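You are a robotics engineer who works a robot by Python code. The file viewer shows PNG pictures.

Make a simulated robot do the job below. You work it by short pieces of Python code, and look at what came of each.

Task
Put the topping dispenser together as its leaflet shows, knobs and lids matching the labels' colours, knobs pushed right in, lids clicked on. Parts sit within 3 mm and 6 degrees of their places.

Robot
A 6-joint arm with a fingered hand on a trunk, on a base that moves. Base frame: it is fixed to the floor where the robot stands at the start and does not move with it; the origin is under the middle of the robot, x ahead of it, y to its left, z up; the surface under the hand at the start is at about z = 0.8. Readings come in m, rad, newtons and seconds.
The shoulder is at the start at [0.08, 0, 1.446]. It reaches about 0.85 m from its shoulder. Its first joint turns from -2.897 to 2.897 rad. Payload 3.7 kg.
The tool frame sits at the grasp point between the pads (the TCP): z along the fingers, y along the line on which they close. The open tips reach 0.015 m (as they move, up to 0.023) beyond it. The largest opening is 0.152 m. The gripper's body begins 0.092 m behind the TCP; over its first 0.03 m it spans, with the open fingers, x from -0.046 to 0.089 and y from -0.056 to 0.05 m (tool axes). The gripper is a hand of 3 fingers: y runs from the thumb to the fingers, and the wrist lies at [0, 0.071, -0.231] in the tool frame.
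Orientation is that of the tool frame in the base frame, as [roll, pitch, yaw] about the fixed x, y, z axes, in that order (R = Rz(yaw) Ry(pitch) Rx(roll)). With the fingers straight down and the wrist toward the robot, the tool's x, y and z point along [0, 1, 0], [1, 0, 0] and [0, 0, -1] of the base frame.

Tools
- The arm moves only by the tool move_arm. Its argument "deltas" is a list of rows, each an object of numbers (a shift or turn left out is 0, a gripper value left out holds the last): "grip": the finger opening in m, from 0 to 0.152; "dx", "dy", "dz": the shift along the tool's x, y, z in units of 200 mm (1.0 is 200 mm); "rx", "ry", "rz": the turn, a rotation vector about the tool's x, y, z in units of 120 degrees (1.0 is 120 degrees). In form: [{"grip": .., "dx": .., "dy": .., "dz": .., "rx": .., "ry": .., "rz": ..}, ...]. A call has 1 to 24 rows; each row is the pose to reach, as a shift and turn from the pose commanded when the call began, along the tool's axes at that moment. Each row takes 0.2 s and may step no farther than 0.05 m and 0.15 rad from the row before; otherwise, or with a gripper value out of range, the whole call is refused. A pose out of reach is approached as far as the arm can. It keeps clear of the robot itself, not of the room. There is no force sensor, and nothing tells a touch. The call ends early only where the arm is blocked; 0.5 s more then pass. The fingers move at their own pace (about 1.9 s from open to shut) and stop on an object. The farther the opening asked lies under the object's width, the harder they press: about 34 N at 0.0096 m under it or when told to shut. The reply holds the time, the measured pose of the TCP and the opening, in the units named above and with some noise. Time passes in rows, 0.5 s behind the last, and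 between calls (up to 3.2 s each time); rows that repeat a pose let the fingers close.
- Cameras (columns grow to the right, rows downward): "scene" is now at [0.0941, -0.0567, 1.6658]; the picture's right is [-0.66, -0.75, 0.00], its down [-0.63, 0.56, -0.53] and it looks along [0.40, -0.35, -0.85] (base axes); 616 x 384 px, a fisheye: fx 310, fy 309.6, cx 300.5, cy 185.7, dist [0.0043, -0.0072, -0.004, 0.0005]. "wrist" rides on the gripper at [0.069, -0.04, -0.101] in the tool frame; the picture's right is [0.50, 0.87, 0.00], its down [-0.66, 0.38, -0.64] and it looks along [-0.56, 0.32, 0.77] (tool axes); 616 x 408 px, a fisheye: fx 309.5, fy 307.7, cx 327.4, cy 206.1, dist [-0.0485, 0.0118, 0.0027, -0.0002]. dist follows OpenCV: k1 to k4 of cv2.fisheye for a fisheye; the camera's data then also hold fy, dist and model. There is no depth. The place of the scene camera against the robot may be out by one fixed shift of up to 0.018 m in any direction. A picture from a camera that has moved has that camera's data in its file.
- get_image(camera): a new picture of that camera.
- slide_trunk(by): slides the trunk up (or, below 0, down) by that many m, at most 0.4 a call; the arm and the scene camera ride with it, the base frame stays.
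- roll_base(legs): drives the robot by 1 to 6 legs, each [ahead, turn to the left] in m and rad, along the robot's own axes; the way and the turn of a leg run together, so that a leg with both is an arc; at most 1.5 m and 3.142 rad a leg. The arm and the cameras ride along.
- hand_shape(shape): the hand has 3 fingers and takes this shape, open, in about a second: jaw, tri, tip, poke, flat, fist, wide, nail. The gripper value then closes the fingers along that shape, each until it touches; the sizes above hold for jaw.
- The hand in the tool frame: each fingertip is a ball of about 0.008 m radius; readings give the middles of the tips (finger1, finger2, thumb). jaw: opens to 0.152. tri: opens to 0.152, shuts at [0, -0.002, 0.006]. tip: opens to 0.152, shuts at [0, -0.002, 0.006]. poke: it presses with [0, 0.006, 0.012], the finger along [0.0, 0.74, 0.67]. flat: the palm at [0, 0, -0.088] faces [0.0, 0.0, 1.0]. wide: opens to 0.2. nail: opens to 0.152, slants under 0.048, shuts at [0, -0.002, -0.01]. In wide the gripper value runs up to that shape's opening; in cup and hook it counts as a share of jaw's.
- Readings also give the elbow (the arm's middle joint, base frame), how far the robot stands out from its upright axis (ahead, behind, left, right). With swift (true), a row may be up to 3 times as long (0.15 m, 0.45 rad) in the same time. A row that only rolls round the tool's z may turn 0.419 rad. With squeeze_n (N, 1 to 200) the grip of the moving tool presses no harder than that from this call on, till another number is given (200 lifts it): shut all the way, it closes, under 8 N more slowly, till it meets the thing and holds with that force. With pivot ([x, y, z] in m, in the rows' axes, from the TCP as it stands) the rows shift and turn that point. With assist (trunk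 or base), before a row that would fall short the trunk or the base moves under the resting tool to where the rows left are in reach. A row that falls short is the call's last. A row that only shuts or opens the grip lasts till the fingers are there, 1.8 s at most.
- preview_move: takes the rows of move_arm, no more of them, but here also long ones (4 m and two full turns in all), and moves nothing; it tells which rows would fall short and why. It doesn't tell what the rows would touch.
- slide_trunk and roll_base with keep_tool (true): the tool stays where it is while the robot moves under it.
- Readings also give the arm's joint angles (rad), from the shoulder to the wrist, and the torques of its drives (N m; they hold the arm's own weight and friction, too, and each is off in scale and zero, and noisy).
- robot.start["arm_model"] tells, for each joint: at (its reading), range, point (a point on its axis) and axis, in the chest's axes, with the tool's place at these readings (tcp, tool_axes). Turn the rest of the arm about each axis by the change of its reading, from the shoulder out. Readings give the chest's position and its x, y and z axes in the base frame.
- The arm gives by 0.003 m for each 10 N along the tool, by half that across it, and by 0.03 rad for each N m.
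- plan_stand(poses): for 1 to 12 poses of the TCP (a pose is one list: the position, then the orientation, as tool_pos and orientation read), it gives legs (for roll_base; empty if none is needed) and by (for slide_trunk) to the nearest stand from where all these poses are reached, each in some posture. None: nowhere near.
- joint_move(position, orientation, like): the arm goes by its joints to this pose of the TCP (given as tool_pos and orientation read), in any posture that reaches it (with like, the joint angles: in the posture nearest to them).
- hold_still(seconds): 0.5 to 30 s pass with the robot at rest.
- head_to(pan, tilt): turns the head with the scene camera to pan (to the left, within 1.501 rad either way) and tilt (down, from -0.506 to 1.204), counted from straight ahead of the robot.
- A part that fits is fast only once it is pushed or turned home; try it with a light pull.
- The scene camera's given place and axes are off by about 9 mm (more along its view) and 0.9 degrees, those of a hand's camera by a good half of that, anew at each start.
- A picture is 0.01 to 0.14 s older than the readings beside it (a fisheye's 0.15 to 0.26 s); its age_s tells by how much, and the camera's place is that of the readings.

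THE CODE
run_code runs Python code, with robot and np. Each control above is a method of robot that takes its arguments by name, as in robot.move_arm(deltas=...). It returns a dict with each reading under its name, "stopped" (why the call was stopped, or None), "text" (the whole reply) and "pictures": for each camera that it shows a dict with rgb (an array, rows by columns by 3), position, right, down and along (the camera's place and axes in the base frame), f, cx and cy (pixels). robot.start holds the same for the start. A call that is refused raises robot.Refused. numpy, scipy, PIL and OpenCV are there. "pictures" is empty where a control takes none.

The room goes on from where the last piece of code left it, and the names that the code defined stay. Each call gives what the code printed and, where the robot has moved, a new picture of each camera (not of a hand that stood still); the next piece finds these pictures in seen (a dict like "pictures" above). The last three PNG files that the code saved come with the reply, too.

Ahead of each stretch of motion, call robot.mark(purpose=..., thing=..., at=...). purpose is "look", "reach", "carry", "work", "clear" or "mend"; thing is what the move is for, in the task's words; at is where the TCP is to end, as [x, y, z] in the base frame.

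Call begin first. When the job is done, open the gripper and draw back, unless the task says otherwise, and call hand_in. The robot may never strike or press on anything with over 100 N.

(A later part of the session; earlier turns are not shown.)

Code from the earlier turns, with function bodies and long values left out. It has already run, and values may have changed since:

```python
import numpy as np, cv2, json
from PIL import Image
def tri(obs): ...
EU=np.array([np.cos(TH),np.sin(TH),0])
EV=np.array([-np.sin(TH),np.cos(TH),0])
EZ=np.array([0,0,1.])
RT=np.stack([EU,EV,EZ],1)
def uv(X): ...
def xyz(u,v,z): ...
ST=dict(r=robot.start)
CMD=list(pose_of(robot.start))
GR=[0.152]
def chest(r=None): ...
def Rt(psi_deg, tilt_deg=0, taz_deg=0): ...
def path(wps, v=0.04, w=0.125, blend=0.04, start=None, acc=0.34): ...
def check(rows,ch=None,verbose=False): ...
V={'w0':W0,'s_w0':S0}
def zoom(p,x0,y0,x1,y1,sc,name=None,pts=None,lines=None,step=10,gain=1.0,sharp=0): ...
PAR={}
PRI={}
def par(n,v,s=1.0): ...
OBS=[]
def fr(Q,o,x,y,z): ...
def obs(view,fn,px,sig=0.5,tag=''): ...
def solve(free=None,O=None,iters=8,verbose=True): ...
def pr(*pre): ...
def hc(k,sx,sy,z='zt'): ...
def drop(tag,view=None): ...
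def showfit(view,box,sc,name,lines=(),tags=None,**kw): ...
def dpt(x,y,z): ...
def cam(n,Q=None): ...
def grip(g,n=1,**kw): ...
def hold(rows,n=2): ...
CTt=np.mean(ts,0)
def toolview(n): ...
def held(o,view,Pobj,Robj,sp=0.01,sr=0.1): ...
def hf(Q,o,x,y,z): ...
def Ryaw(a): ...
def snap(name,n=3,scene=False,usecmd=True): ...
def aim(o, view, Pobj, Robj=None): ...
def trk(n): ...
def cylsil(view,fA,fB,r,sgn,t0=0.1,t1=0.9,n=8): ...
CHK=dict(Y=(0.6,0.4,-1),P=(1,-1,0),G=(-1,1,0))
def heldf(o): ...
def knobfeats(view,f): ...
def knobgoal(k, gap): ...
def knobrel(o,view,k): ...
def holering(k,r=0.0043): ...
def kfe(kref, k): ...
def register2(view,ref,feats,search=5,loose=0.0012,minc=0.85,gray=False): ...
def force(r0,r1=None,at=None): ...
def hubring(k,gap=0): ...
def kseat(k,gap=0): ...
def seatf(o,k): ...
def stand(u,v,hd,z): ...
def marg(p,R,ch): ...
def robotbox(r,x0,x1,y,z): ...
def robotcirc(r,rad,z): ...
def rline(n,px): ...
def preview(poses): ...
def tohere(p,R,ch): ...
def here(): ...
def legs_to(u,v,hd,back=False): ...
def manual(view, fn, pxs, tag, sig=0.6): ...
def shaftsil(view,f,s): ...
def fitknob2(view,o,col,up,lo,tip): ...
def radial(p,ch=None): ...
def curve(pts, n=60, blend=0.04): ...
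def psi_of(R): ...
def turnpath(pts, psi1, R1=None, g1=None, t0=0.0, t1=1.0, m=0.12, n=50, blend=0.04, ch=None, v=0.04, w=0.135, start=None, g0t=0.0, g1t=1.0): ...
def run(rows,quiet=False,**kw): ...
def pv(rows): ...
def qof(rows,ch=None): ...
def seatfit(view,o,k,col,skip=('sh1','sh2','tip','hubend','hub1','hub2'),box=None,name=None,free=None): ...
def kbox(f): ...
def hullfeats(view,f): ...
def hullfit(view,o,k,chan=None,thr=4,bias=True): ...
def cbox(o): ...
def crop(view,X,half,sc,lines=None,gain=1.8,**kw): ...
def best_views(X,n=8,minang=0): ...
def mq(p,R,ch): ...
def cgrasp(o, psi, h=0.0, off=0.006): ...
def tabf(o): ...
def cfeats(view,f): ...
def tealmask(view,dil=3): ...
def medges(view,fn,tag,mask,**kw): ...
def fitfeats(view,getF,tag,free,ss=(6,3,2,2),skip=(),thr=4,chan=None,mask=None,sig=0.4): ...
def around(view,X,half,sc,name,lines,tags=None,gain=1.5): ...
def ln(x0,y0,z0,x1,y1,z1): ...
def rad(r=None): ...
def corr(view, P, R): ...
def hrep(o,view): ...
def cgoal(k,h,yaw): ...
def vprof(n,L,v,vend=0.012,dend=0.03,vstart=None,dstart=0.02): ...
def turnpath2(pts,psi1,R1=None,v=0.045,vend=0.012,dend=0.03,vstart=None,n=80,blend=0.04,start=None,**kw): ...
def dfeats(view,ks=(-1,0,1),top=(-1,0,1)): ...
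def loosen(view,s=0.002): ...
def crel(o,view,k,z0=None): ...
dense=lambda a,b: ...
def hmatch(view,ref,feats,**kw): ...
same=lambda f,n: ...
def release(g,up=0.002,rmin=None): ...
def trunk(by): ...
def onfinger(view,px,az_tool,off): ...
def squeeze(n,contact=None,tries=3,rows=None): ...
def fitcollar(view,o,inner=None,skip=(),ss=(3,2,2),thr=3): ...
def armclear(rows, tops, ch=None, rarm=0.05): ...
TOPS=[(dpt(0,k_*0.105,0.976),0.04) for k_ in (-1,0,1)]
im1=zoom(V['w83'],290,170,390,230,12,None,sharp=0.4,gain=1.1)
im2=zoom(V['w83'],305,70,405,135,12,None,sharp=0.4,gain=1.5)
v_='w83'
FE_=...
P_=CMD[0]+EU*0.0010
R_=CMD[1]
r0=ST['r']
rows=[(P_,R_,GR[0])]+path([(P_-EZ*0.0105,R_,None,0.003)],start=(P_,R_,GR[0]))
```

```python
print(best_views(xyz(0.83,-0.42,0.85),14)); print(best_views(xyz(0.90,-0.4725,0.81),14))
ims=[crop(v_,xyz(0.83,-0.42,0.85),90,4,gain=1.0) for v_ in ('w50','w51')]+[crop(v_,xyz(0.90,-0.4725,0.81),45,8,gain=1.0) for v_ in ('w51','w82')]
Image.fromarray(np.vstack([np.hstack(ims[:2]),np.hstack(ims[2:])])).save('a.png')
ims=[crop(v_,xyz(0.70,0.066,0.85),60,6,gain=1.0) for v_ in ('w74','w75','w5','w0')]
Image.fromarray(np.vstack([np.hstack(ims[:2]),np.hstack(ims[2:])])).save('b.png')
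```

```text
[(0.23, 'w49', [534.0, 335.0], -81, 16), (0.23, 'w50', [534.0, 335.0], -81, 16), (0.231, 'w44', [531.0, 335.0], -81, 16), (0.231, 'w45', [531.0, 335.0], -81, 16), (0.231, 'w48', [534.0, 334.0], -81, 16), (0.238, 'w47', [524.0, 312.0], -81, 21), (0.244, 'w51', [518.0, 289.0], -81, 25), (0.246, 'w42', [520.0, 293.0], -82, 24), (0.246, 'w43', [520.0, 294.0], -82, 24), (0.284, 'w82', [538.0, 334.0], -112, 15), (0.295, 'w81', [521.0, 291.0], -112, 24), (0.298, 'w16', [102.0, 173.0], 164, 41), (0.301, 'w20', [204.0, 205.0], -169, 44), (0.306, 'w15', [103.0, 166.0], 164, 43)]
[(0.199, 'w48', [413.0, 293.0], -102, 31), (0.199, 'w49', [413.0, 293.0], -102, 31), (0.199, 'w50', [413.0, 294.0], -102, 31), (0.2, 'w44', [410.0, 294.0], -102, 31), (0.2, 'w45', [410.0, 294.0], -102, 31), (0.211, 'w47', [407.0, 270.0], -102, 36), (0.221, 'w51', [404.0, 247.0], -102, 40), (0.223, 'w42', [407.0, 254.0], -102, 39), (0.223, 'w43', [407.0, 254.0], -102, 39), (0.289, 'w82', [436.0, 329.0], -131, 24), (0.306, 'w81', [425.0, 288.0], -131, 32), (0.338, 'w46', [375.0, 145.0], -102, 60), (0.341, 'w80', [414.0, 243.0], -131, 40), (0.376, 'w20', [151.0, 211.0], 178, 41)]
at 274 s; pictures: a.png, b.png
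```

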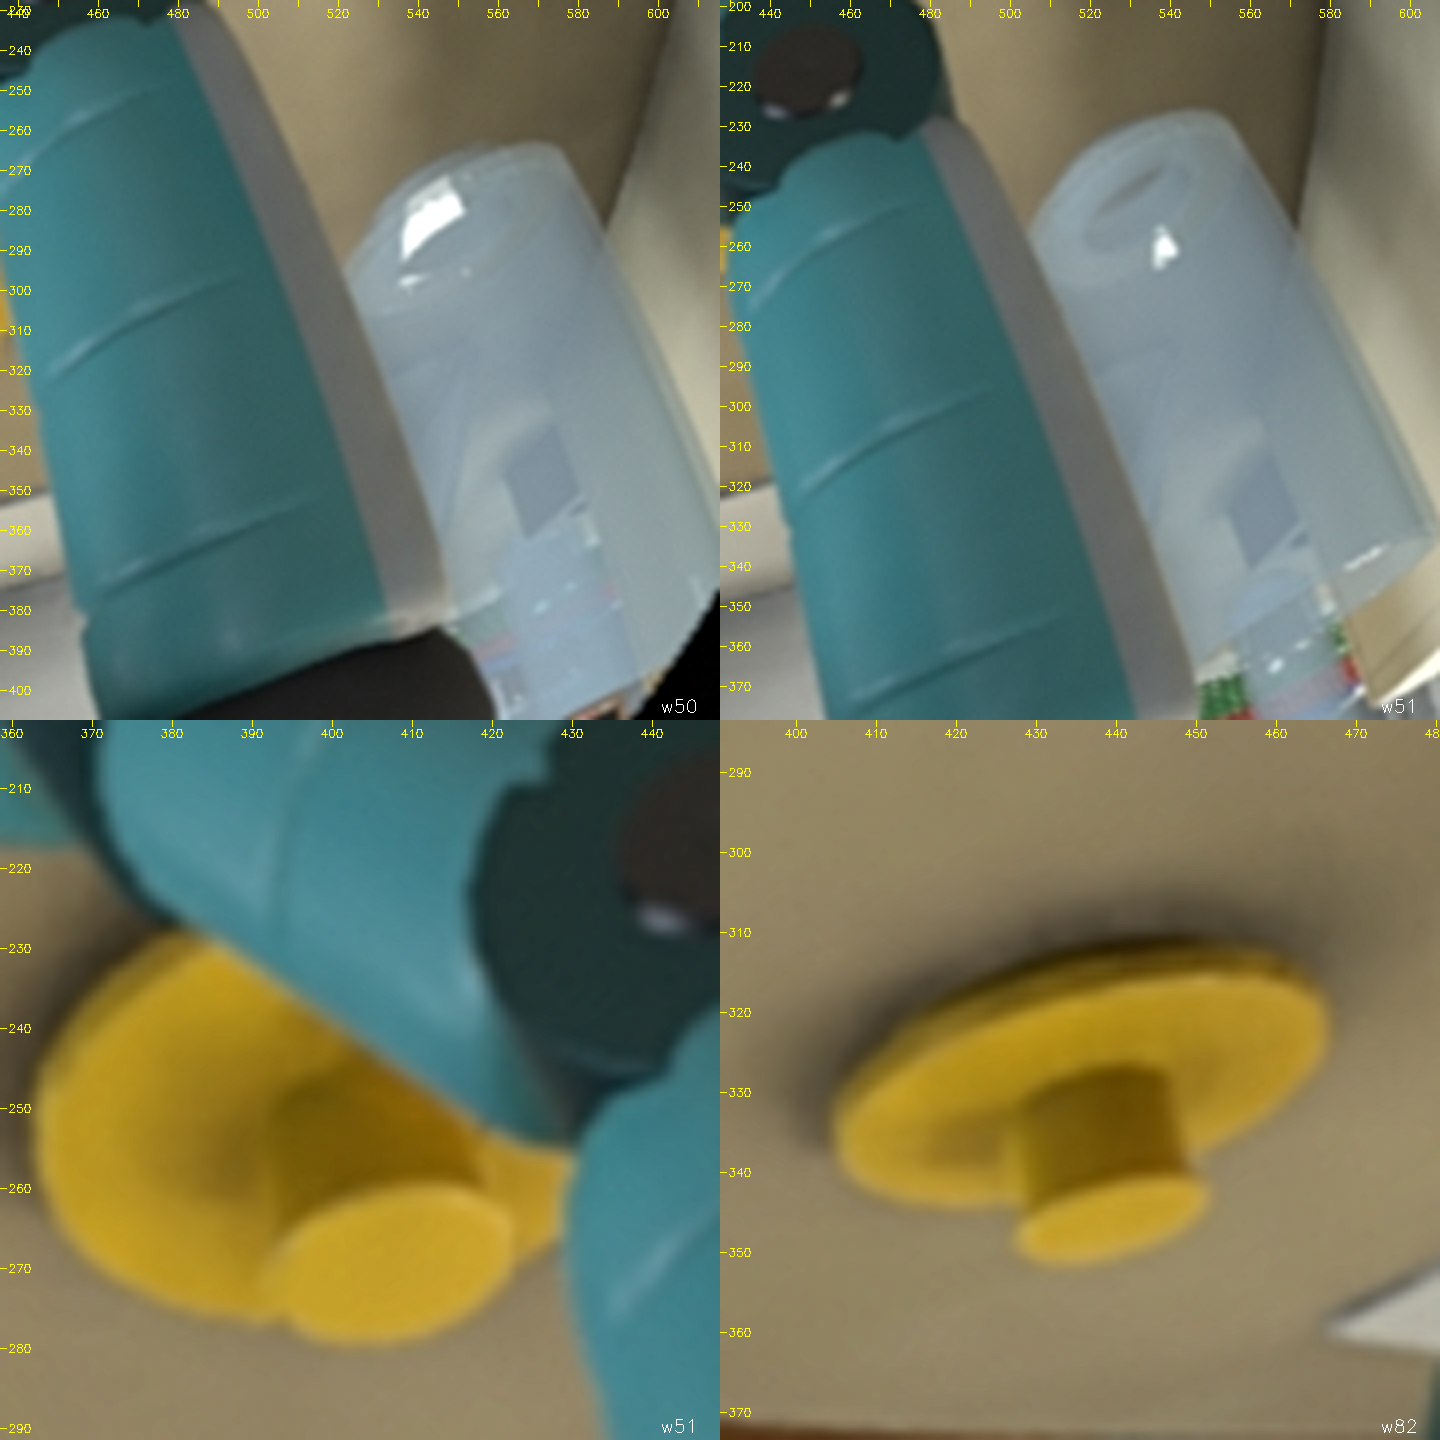

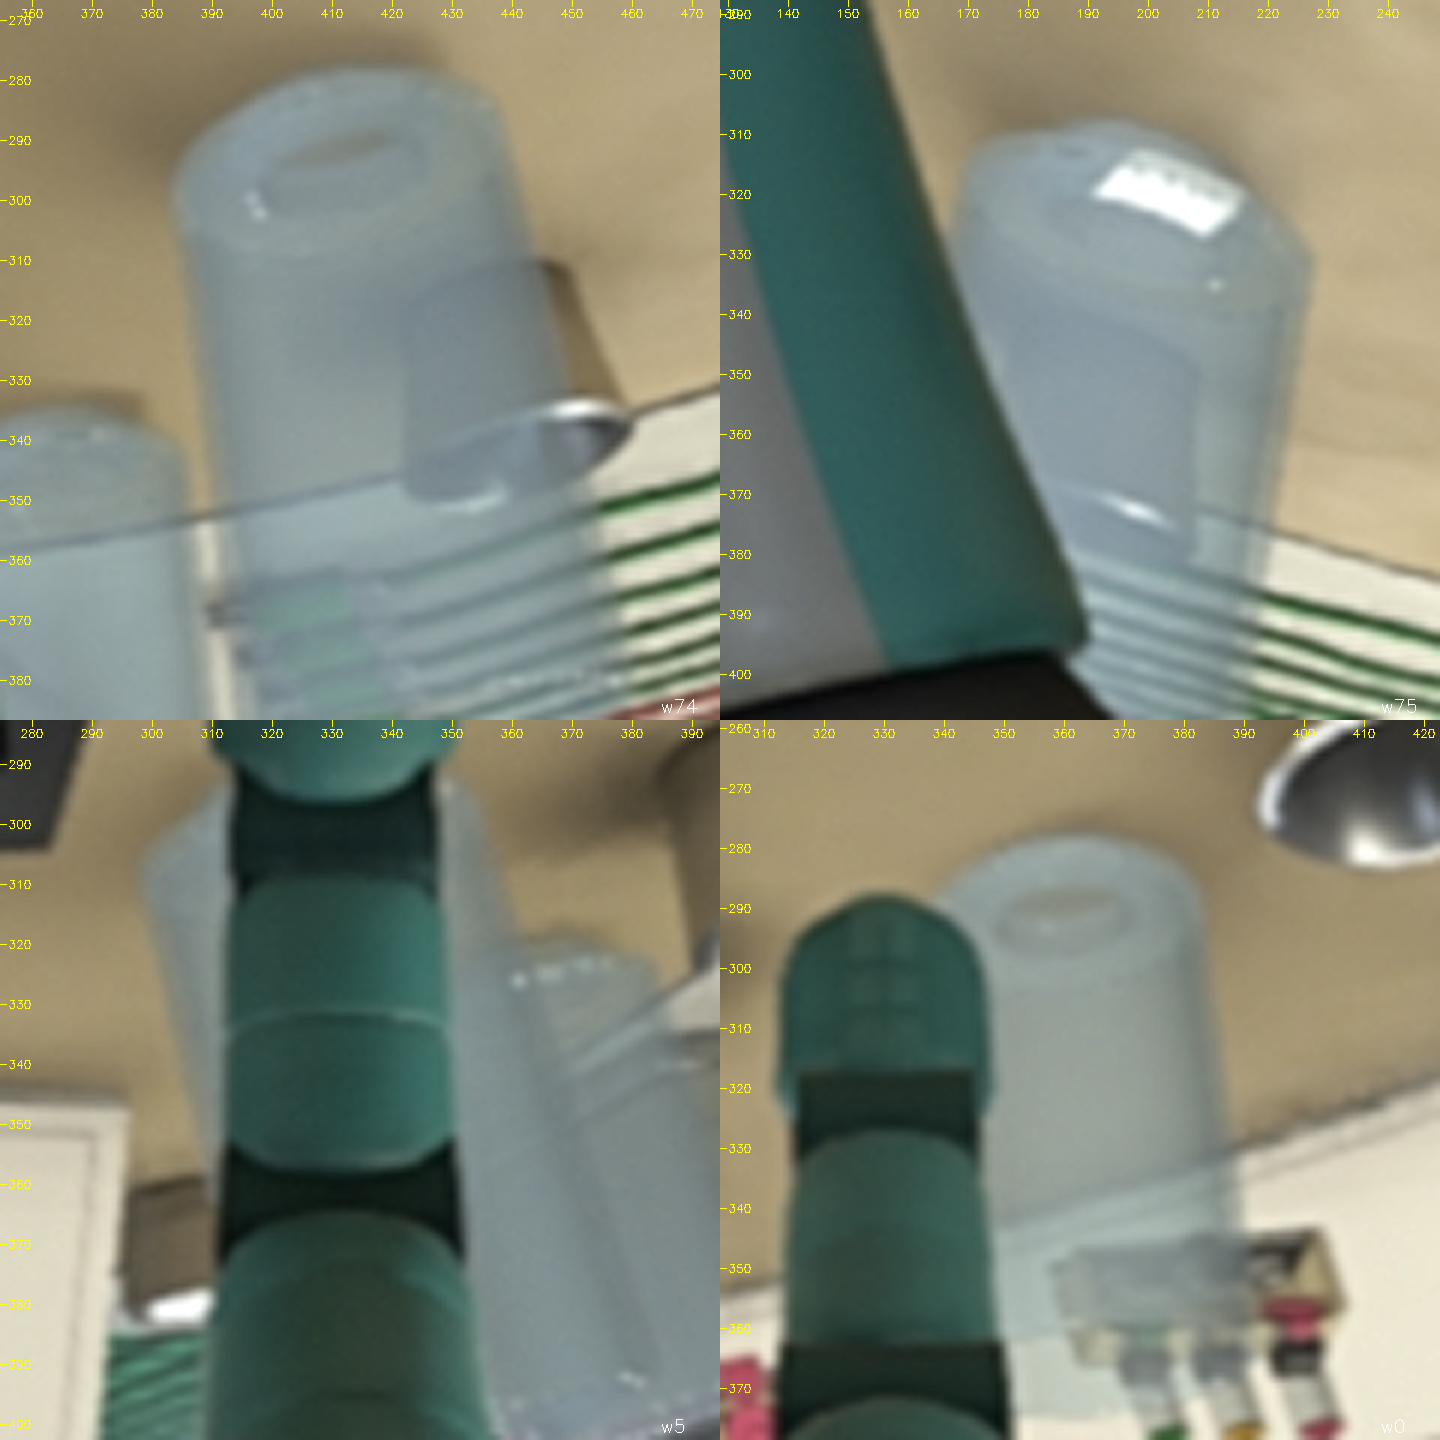

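```python
for k_,x_ in dict(R=0.0285,z0=0.0055,z1=0.0085,kr=0.0100,kz=0.0255,pr=0.023).items(): par('L.'+k_,x_,0.004)
for k_,x_ in dict(R=0.026,z0=0.008,z1=0.098,sr=0.0178).items(): par('Hp.'+k_,x_,0.006)
def rnd(o,u=None,v=None):
    if u is not None: par(o+'.u',u,0.02); par(o+'.v',v,0.02)
    def f(Q,x,y,z):
        x,y,z=np.broadcast_arrays(x,y,z); return np.stack([Q[o+'.u']+x,Q[o+'.v']+y,Q['zT']+z],-1)@RT.T
    return f
def G(x): return (lambda Q:Q[x]) if isinstance(x,str) else (x if callable(x) else (lambda Q:x))
def arc(view,f,r,z,a0,a1,n):
    # angles from the direction toward the camera
    O=f(PAR,0.,0.,0.); d=cam(view)['position']-O; ac=np.arctan2(d@(f(PAR,0.,1.,0.)-O),d@(f(PAR,1.,0.,0.)-O)); a=ac+np.radians(np.linspace(a0,a1,n)); r,z=G(r),G(z)
    return lambda Q:f(Q,r(Q)*np.cos(a),r(Q)*np.sin(a),z(Q)+0*a)
def sides(view,f,r,z0,z1,n=8,t0=0.1,t1=0.9):
    z0,z1=G(z0),G(z1); return [cylsil(view,lambda Q:f(Q,0.,0.,z0(Q)),lambda Q:f(Q,0.,0.,z1(Q)),G(r),s,t0,t1,n) for s in (1,-1)]
def lfeats(view,f):
    F=dict(far=arc(view,f,'L.R','L.z1',95,150,8),far2=arc(view,f,'L.R','L.z1',210,265,8),farm=arc(view,f,'L.R','L.z1',155,205,6),near=arc(view,f,'L.R','L.z0',-70,70,14),neart=arc(view,f,'L.R','L.z1',-60,60,12),
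           kt=arc(view,f,'L.kr','L.kz',-65,65,8),ktf=arc(view,f,'L.kr','L.kz',100,260,10),kb=arc(view,f,'L.kr','L.z1',-60,60,7))
    F['k1'],F['k2']=sides(view,f,'L.kr','L.z1','L.kz',5,0.2,0.8); return F
def hfeats(view,f):
    F=dict(top=arc(view,f,'Hp.R','Hp.z1',0,350,36),sh=arc(view,f,'Hp.R','Hp.z0',-75,75,14))
    F['s1'],F['s2']=sides(view,f,'Hp.R','Hp.z0','Hp.z1',14,0.06,0.94); return F
fLY=rnd('LY',0.9021,-0.4725); fLG=rnd('LG',0.614,-0.6367); fLP=rnd('LP',0.440,0.1055)
fH3=rnd('H3',0.83,-0.42); fH1=rnd('H1',0.70,0.066); fH2=rnd('H2',0.775,0.17)
def ov(view,f,getF,half,sc,z=0.01,tags=None,gain=1.1): 
    im=around(view,f(PAR,0.,0.,z),half,sc,None,list(getF(view,f).values()),tags or ['none'],gain); cv2.putText(im,view,(im.shape[1]-60,im.shape[0]-8),0,0.6,(255,255,255),1); return im
def grid(ims,nc,name,size=520):
    ims=[cv2.resize(i,(size,size),interpolation=cv2.INTER_AREA) for i in ims]; ims+=[ims[0]*0]*(-len(ims)%nc)
    Image.fromarray(np.vstack([np.hstack(ims[i:i+nc]) for i in range(0,len(ims),nc)])).save(name)
grid([ov(v_,fLY,lfeats,45,6) for v_ in ('w82','w81','w80','w51','w70')]+[ov('w58',fLG,lfeats,85,3)],3,'a.png')
grid([ov(v_,fH3,hfeats,90,3,0.05) for v_ in ('w51','w42','w46','w16','w20','w25')],3,'b.png')
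```

```text
at 274 s; pictures: a.png, b.png
```

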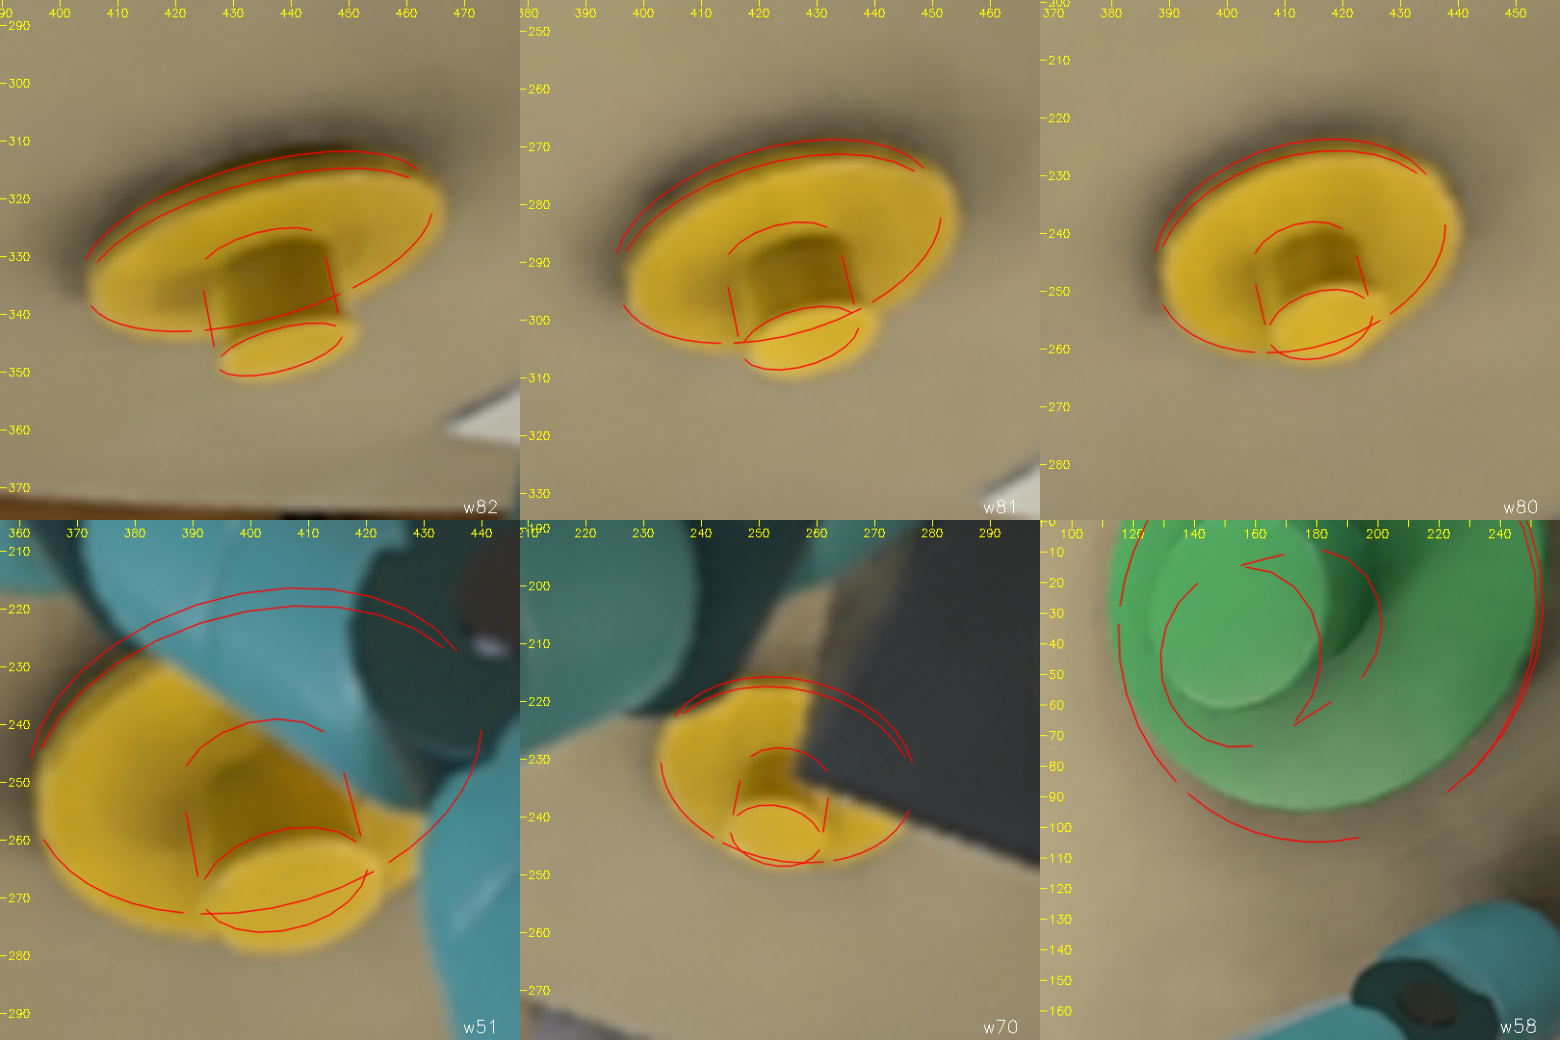

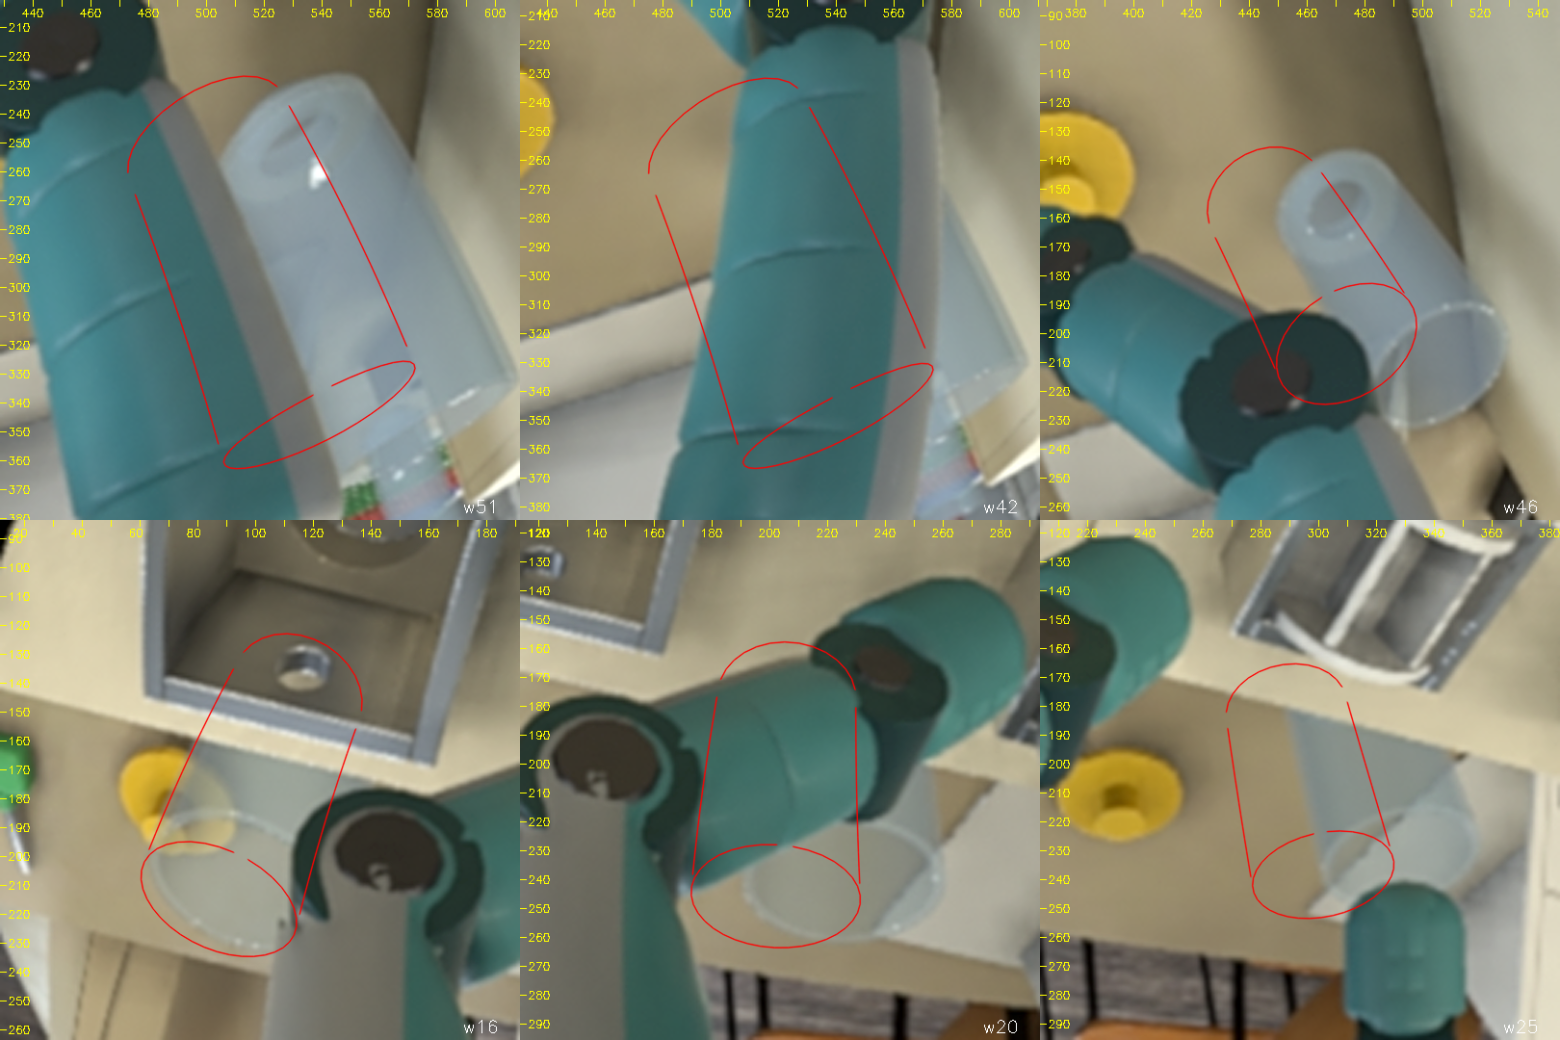

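```python
X_,res=tri([(cam(v_),px) for v_,px in [('w46',(506,211)),('w16',(91,202)),('w20',(225,240)),('w25',(328,232)),('w51',(577,356))]]); print(uv(X_),res)
for n_,x_ in zip(('H3.u','H3.v','Hp.z1'),uv(X_)-[0,0,PAR['zT']]): PAR[n_]=float(x_); PRI[n_]=(float(x_),0.01)
def multifit(items,free,ss=(4,3,2,2),thr=3,sig=0.5):
    for i,s in enumerate(ss):
        O=[]
        for view,f,getF,tag,chan,skip in items:
            drop(tag,view); mk=tealmask(view) if tag[:2]!='LG' else np.zeros((408,616),bool)
            for k,fn in getF(view,f).items():
                if k not in skip: medges(view,fn,tag,mk,search=s,thr=thr,chan=chan,sig=sig)
            O+=[o for o in OBS if o['tag']==tag and o['view']==view]
        solve(free,O,verbose=i==len(ss)-1)
multifit([('w46',fH3,hfeats,'H3e',(-1,0,1),()),('w51',fH3,hfeats,'H3e',(-1,0,1),('s2x',)),('w20',fH3,hfeats,'H3e',(-1,0,1),('sh',)),('w25',fH3,hfeats,'H3e',(-1,0,1),('sh',)),('w16',fH3,hfeats,'H3e',(-1,0,1),('sh',))],lambda n:n[:3] in ('H3.','Hp.') and n[3] not in 'tr' ,ss=(4,3,2)); pr('H3.u','H3.v','Hp.')
PAR['LY.u']+=0.002
sk=('farm','near')
multifit([(v_,fLY,lfeats,'LYe',None,sk) for v_ in ('w82','w81','w80','w51')],lambda n:n[:3]=='LY.' or n[:2]=='L.',ss=(4,3,2,2)); pr('LY.','L.')
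grid([ov(v_,fLY,lfeats,45,6,tags=['LYe']) for v_ in ('w82','w81','w80','w51','w70','w46')],3,'a.png')
grid([ov(v_,fH3,hfeats,90,3,0.05,tags=['H3e']) for v_ in ('w51','w50','w46','w16','w20','w25')],3,'b.png')
```

```text
[ 0.8004 -0.4082  0.9124] [array([ 1.4, -1.5]), array([2.2, 7.6]), array([-1. ,  1.3]), array([0.1, 1.2]), array([ 1.8, -8.3])]
rms 1.15 n 217
  off w51 H3e [1.2 1.8 1.2 1.8 1.7 1.5]
  off w16 H3e [-1.9 -1.7 -1.4 -1.6 -1.7 -1.4]
H3.u=801.7(0.1)
H3.v=-406.5(0.1)
Hp.R=27.1(0.1)  Hp.z0=11.7(0.3)  Hp.z1=111.9(0.1)  Hp.sr=17.8(0.0)
rms 1.33 n 209
  off w82 LYe [ 2.   1.5  1.4  1.2 -0.5]
  off w81 LYe [1.9 0.8]
  off w80 LYe [-1.6 -1.2 -1.6 -1.6 -1.3 -1.2]
  off w51 LYe [-1.6 -1.1 -0.5]
  off w51 LYe [-0.9 -1.4 -1.5 -1.8 -2.  -1.6]
LY.u=902.4(0.2)  LY.v=-469.8(0.2)
L.R=29.3(0.1)  L.z0=5.5(0.0)  L.z1=9.2(0.2)  L.kr=10.2(0.1)  L.kz=25.3(0.2)  L.pr=23.0(0.0)
at 274 s; pictures: a.png, b.png
```

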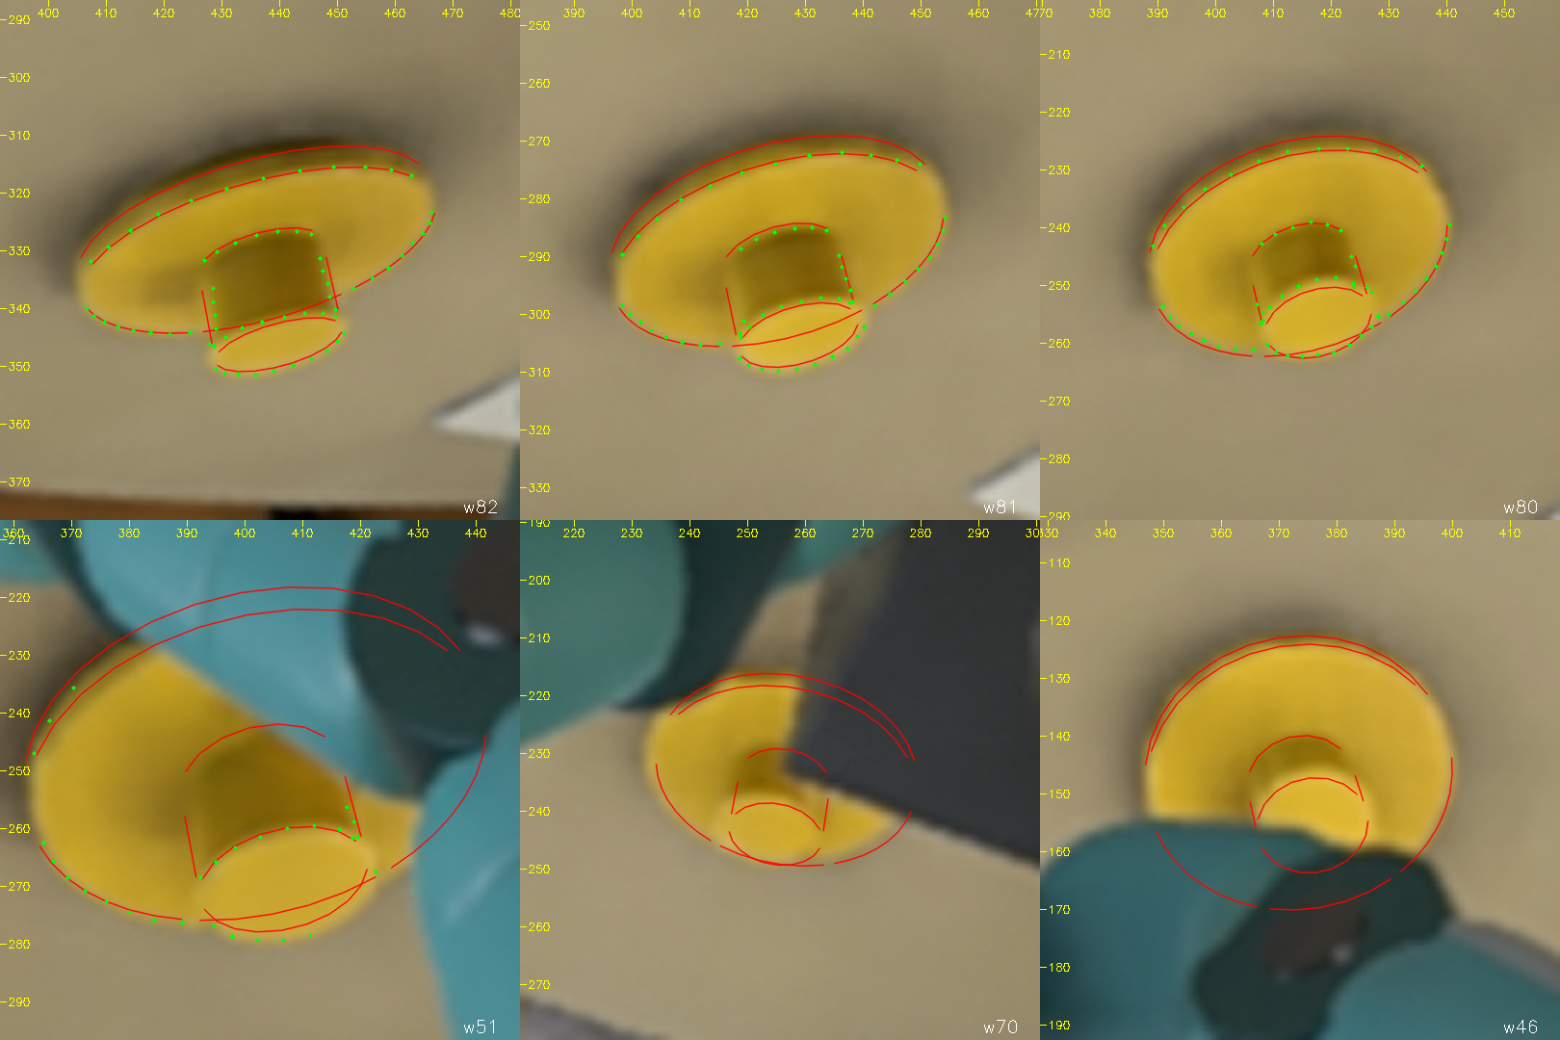

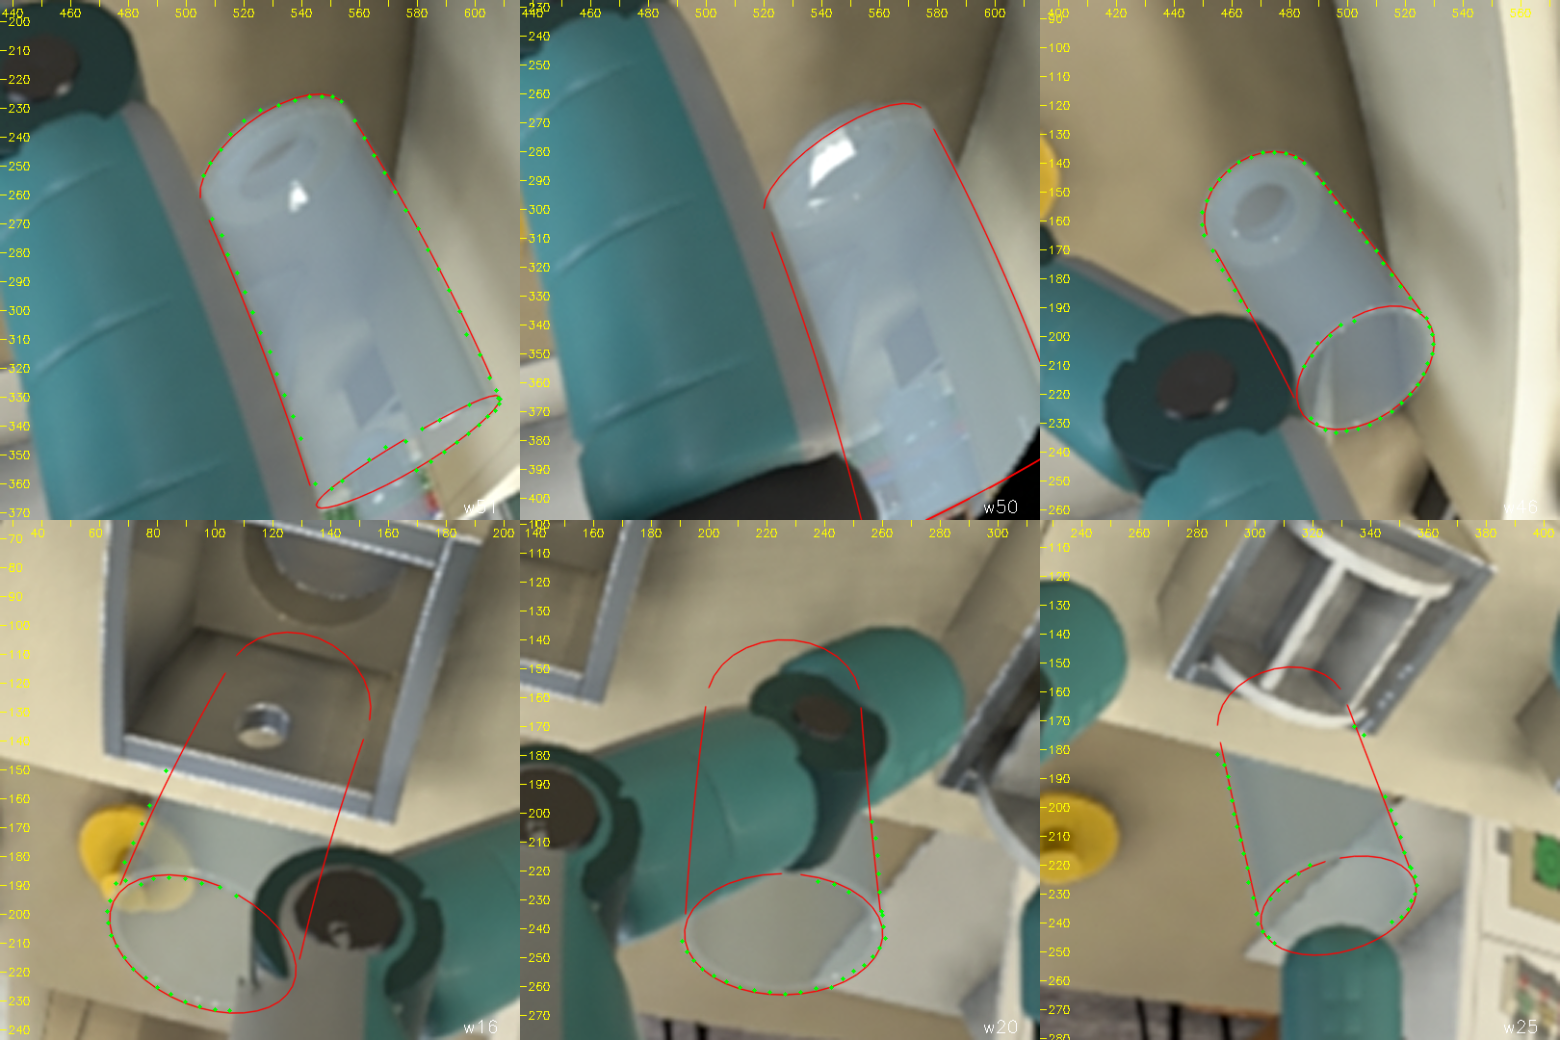

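```python
def bestpsi(p,ch,lo=60,hi=230):
    a0=radial(p,ch); ms=[(mq(p,Rt(a0+d),ch),round(a0+d)) for d in range(100,172,10)]; return max(ms)
for (u_,v_,hd) in [(0.254,-0.383,-12.8),(0.25,-0.2,0),(0.2,-0.2,0),(0.15,-0.2,0),(0.2,-0.25,0),(0.2,-0.1,0),(0.15,-0.1,0)]:
    ch=stand(u_,v_,hd,1.476)
    print((u_,v_,hd),'top',[bestpsi(dpt(0,k_*0.105,1.115),ch) for k_ in (1,0,-1)])
    out=[]
    for nm,p_ in (('H1',xyz(0.70,0.066,0.9075)),('H2',xyz(0.775,0.17,0.9075)),('H3',xyz(0.80,-0.4065,0.9075)),('LP',xyz(0.44,0.1055,0.825)),('LG',xyz(0.614,-0.637,0.825)),('LY2',xyz(0.55,-0.45,0.825))):
        zs=[z_ for z_ in np.arange(1.476,1.1,-0.02) if bestpsi(p_,stand(u_,v_,hd,z_))[0]>0.1]; out.append((nm,round(max(zs),2) if zs else None))
    print('    highest chest',out)
```

```text
(0.254, -0.383, -12.8) top [(0.13, 169), (0.11, 163), (0.12, 146)]
    highest chest [('H1', np.float64(1.44)), ('H2', None), ('H3', np.float64(1.48)), ('LP', np.float64(1.46)), ('LG', np.float64(1.48)), ('LY2', np.float64(1.48))]
(0.25, -0.2, 0) top [(0.12, 147), (0.17, 122), (0.27, 111)]
    highest chest [('H1', np.float64(1.48)), ('H2', np.float64(1.46)), ('H3', np.float64(1.48)), ('LP', np.float64(1.48)), ('LG', np.float64(1.46)), ('LY2', np.float64(1.48))]
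(0.2, -0.2, 0) top [(0.19, 139), (0.25, 125), (0.32, 114)]
    highest chest [('H1', np.float64(1.48)), ('H2', np.float64(1.4)), ('H3', np.float64(1.48)), ('LP', np.float64(1.48)), ('LG', np.float64(1.42)), ('LY2', np.float64(1.48))]
(0.15, -0.2, 0) top [(0.28, 140), (0.31, 128), (0.41, 107)]
    highest chest [('H1', np.float64(1.48)), ('H2', np.float64(1.28)), ('H3', np.float64(1.42)), ('LP', np.float64(1.48)), ('LG', np.float64(1.38)), ('LY2', np.float64(1.48))]
(0.2, -0.25, 0) top [(0.18, 146), (0.21, 132), (0.3, 119)]
    highest chest [('H1', np.float64(1.48)), ('H2', np.float64(1.3)), ('H3', np.float64(1.48)), ('LP', np.float64(1.48)), ('LG', np.float64(1.46)), ('LY2', np.float64(1.48))]
(0.2, -0.1, 0) top [(0.25, 126), (0.31, 115), (0.47, 96)]
    highest chest [('H1', np.float64(1.48)), ('H2', np.float64(1.48)), ('H3', np.float64(1.42)), ('LP', np.float64(1.48)), ('LG', np.float64(1.28)), ('LY2', np.float64(1.48))]
(0.15, -0.1, 0) top [(0.31, 128), (0.4, 108), (0.59, 99)]
    highest chest [('H1', np.float64(1.48)), ('H2', np.float64(1.42)), ('H3', np.float64(1.32)), ('LP', np.float64(1.48)), ('LG', np.float64(1.16)), ('LY2', np.float64(1.48))]
at 274 s; pictures: none, as the robot has not moved
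```

```python
c_,A_=chest()
pl=fLY(PAR,0.,0.,0.0237)
print([(ps,mq(pl,Rt(ps),(c_,A_))) for ps in (120,130,140,150,160)])
TOPS2=TOPS+[(fH3(PAR,0.,0.,0.112),0.027)]
Rl=Rt(150)
p0=CMD[0]+EZ*0.003
rows=turnpath2([p0+EZ*0.04,xyz(0.79,-0.36,1.005),pl+EZ*0.11+EV*0.01-EU*0.01,pl+EZ*0.04],150,Rl,g1=0.032,t0=0.08,t1=0.7,m=0.04,blend=[0.018,0.05,0.04],vend=0.02,vstart=0.012,start=(p0,CMD[1],0.078),g0t=0.15,g1t=0.7)
check(rows+[(pl,Rl,0.03)]); print(armclear(rows+[(pl,Rl,0.03)],TOPS2)); pv(rows+[(pl,Rl,0.03)])
for p_,R_,g_ in rows: print(uv(p_),round(psi_of(R_)),np.round(RT.T@R_[:,2],2),round(g_,3),uv(p_+R_@CTt))
```

```text
[(120, -9), (130, -9), (140, 0.15), (150, 0.31), (160, 0.25)]
psi 179.2 -> 150 max tilt 0.0
rows 15 min margin 0.11 max joint step 0.29 lowest elbow 1.04 end q [-0.16  0.8   0.55 -0.43 -0.75 -2.46]
(0.042, array([ 0.9024, -0.4698,  0.8253]), array([ 0.8017, -0.4065,  0.9136]))
preview: every row is in reach
fingertips at the last pose, as now bent (base frame): [[0.69, -0.72, 0.82], [0.738, -0.675, 0.82], [0.746, -0.732, 0.821]]
[ 0.6896 -0.2795  0.9724] 179 [-0.02  0.01 -1.  ] 0.078 [ 0.7297 -0.3501  1.0717]
[ 0.6896 -0.2795  0.9796] 179 [-0.02  0.01 -1.  ] 0.078 [ 0.7297 -0.3501  1.079 ]
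[ 0.6904 -0.2801  0.9996] 179 [-0.02  0.01 -1.  ] 0.078 [ 0.7302 -0.3508  1.099 ]
[ 0.7188 -0.3029  1.0088] 174 [-0.02  0.01 -1.  ] 0.075 [ 0.7525 -0.3763  1.1084]
[ 0.7516 -0.3292  1.007 ] 169 [-0.01  0.   -1.  ] 0.066 [ 0.7783 -0.4051  1.1069]
[ 0.7835 -0.3558  1.0015] 164 [-0.01  0.   -1.  ] 0.057 [ 0.8031 -0.4336  1.1017]
[ 0.8131 -0.3827  0.9887] 159 [-0.01  0.   -1.  ] 0.048 [ 0.8254 -0.4617  1.0891]
[ 0.8404 -0.4091  0.9707] 154 [-0.  0. -1.] 0.039 [ 0.8452 -0.4887  1.0712]
[ 0.8675 -0.4355  0.9522] 150 [-0.  0. -1.] 0.032 [ 0.8667 -0.5151  1.0528]
[ 0.8903 -0.4578  0.9259] 150 [ 0.  0. -1.] 0.032 [ 0.8895 -0.5375  1.0264]
[ 0.8981 -0.4656  0.8952] 150 [ 0.  0. -1.] 0.032 [ 0.8973 -0.5452  0.9957]
[ 0.9007 -0.4681  0.8771] 150 [ 0.  0. -1.] 0.032 [ 0.8999 -0.5478  0.9776]
[ 0.902  -0.4694  0.8682] 150 [ 0.  0. -1.] 0.032 [ 0.9012 -0.5491  0.9688]
[ 0.9024 -0.4698  0.8653] 150 [ 0.  0. -1.] 0.032 [ 0.9016 -0.5495  0.9659]
at 274 s; pictures: scene, wrist
```

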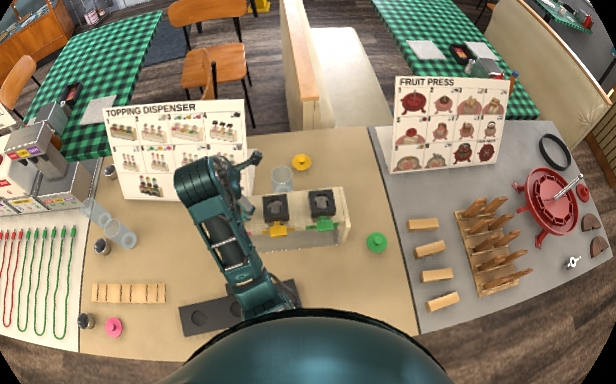

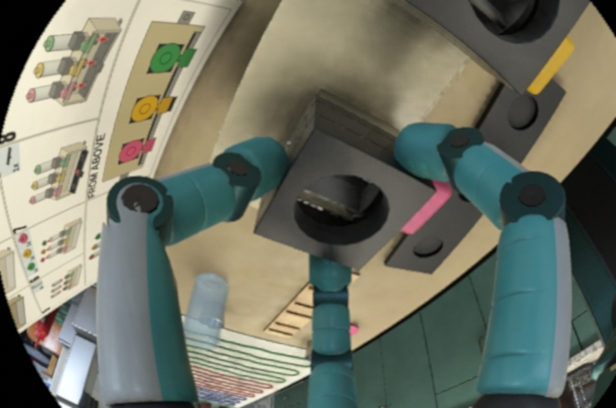

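```python
robot.mark(purpose='clear',thing='black collar',at=[float(x) for x in CMD[0]+EZ*0.04])
release(0.078,0.003)
robot.mark(purpose='reach',thing='yellow lid',at=[float(x) for x in pl])
r=run(hold(rows,2)); snap('w86',scene=True,usecmd=False); print(rad())
par('L.cr',0.011,0.003); PAR['L.kr']=0.0095
def lfeats(view,f):
    F=dict(far=arc(view,f,'L.R','L.z1',95,150,8),far2=arc(view,f,'L.R','L.z1',210,265,8),farm=arc(view,f,'L.R','L.z1',155,205,6),near=arc(view,f,'L.R','L.z0',-70,70,14),neart=arc(view,f,'L.R','L.z1',-60,60,12),
           kt=arc(view,f,'L.cr','L.kz',-65,65,8),ktf=arc(view,f,'L.cr','L.kz',100,260,10),kb=arc(view,f,'L.kr','L.z1',-60,60,7))
    return F
multifit([('w86',fLY,lfeats,'LYe',None,('neart','kt','kb'))],lambda n:n[:3]=='LY.',ss=(6,3,2)); pr('LY.'); trk('w86')
around('w86',fLY(PAR,0.,0.,0.01),90,6,'a.png',list(lfeats('w86',fLY).values()),['LYe'],1.1);
```

```text
released [0.047953   0.04883626 0.04700266]
t 279.2 uvz [ 0.9024 -0.4697  0.8667] psi 150.6 zdir [ 0.005  0.003 -1.   ] w 0.0316 stopped None
   meas-cmd mm [0.  0.1 1.4] deg [ 0.18 -0.27  0.57] q [-0.157, 0.721, 0.0, 0.867, -0.342, -0.965, -2.588] tq [-0.01, 15.72, -0.44, 5.01, -0.27, 0.42, -0.06] chest z 1.3616
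   tips [[0.0208, 0.0114, 0.0055], [-0.0203, 0.0123, 0.006], [-0.0004, -0.0238, 0.0056]]
[0.02371919 0.02373563 0.02380336]
rms 1.01 n 25
LY.u=900.8(0.1)  LY.v=-471.1(0.1)
w86 true-cmd [0.32 0.58 1.7 ] [ 2.7 -5.6  8.1]
at 279 s; pictures: scene, wrist, a.png
```

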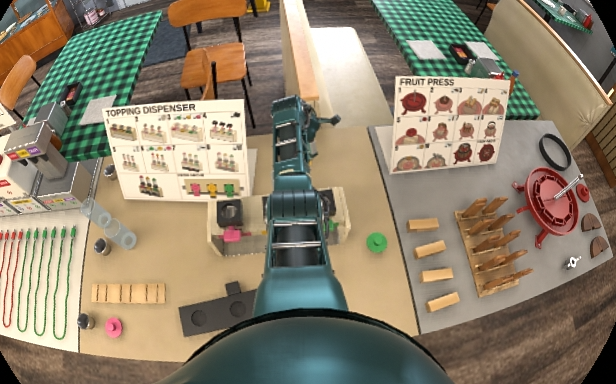

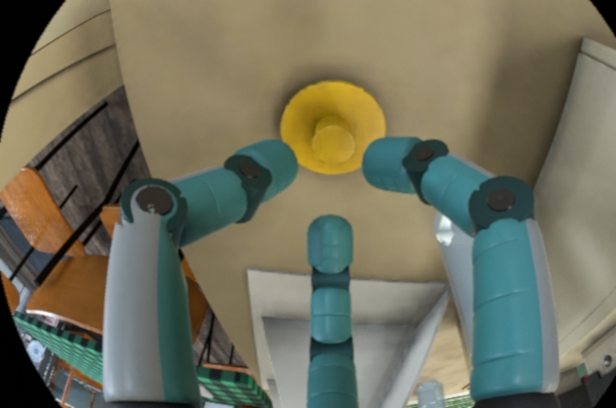

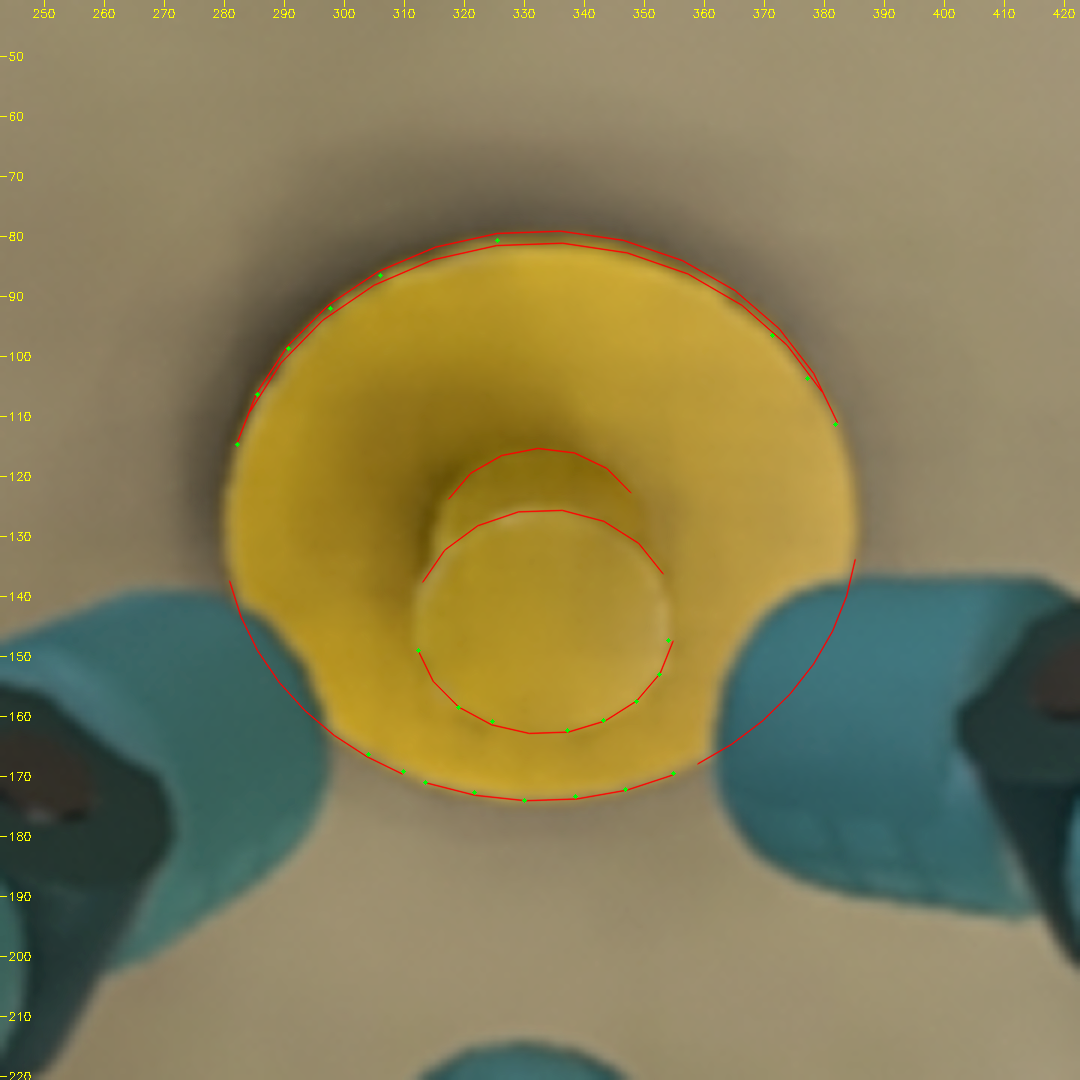

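```python
pl=fLY(PAR,0.,0.,0.0243); pc,Rc=corr('w86',pl,Rt(150))
rows=path([(pc+EZ*0.02,Rc,None,0.014),(pc,Rc,0.030,0.010)],blend=0.008); assert check(rows)
r=run(rows+[(pc,Rc,0.029),(pc,Rc,0.004)],squeeze_n=14); print(rad())
for i in range(3):
    if rad().mean()<0.016: break
    r=grip(0.004,2,quiet=True); print(rad())
snap('w87',usecmd=False)
held('HL','w87',fLY(PAR,0.,0.,0.0005),Ryaw(0),sr=(0.06,0.06,1e-5))
def fitlid(view,o,chan=None,ss=(5,3,2,2),skip=('neart','kb'),thr=3,mask=None):
    tv=toolview(view); f=heldf(o); FL=fitfeats(tv,lambda v_:lfeats(v_,f),o,lambda n:n.startswith(o+'.'),ss=ss,skip=skip,thr=thr,chan=chan,mask=mask); hrep(o,view); return FL
FL=fitlid('w87','HL',CHK['Y']); around('t_w87',hf(PAR,'HL',0.,0.,0.01),100,5,'a.png',FL,['HL'],1.1);
```

```text
rows 7 min margin 0.33 max joint step 0.07 lowest elbow 1.13 end q [-0.16  0.79  0.56 -0.43 -0.76 -2.46]
t 282.2 uvz [ 0.9008 -0.4702  0.8241] psi 150.0 zdir [-0.007 -0.005 -1.   ] w 0.018 stopped None
   meas-cmd mm [ 0.3  1.5 -0.1] deg [-0.14  0.09  0.51] q [-0.161, 0.789, 0.0, 0.571, -0.428, -0.768, -2.466] tq [0.75, 15.78, -0.24, 3.66, -0.26, 0.49, -0.05] chest z 1.3616
   tips [[0.0174, 0.0104, 0.0064], [-0.0114, 0.0072, 0.0056], [-0.0005, -0.0172, 0.0058]]
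[0.02027116 0.01348332 0.01720727]
[0.01787344 0.01234382 0.01760256]
rms 0.64 n 26
HL tool t [ 2.9 -1.3 23.5] r [-0.3 -0.1 -0. ] sd [0.2 0.1 0.2 4.7 5.4 0. ] at [ 0.901  -0.4729  0.8012] up [-0.1  0.3] yaw 0.0
at 283 s; pictures: scene, wrist, a.png
```

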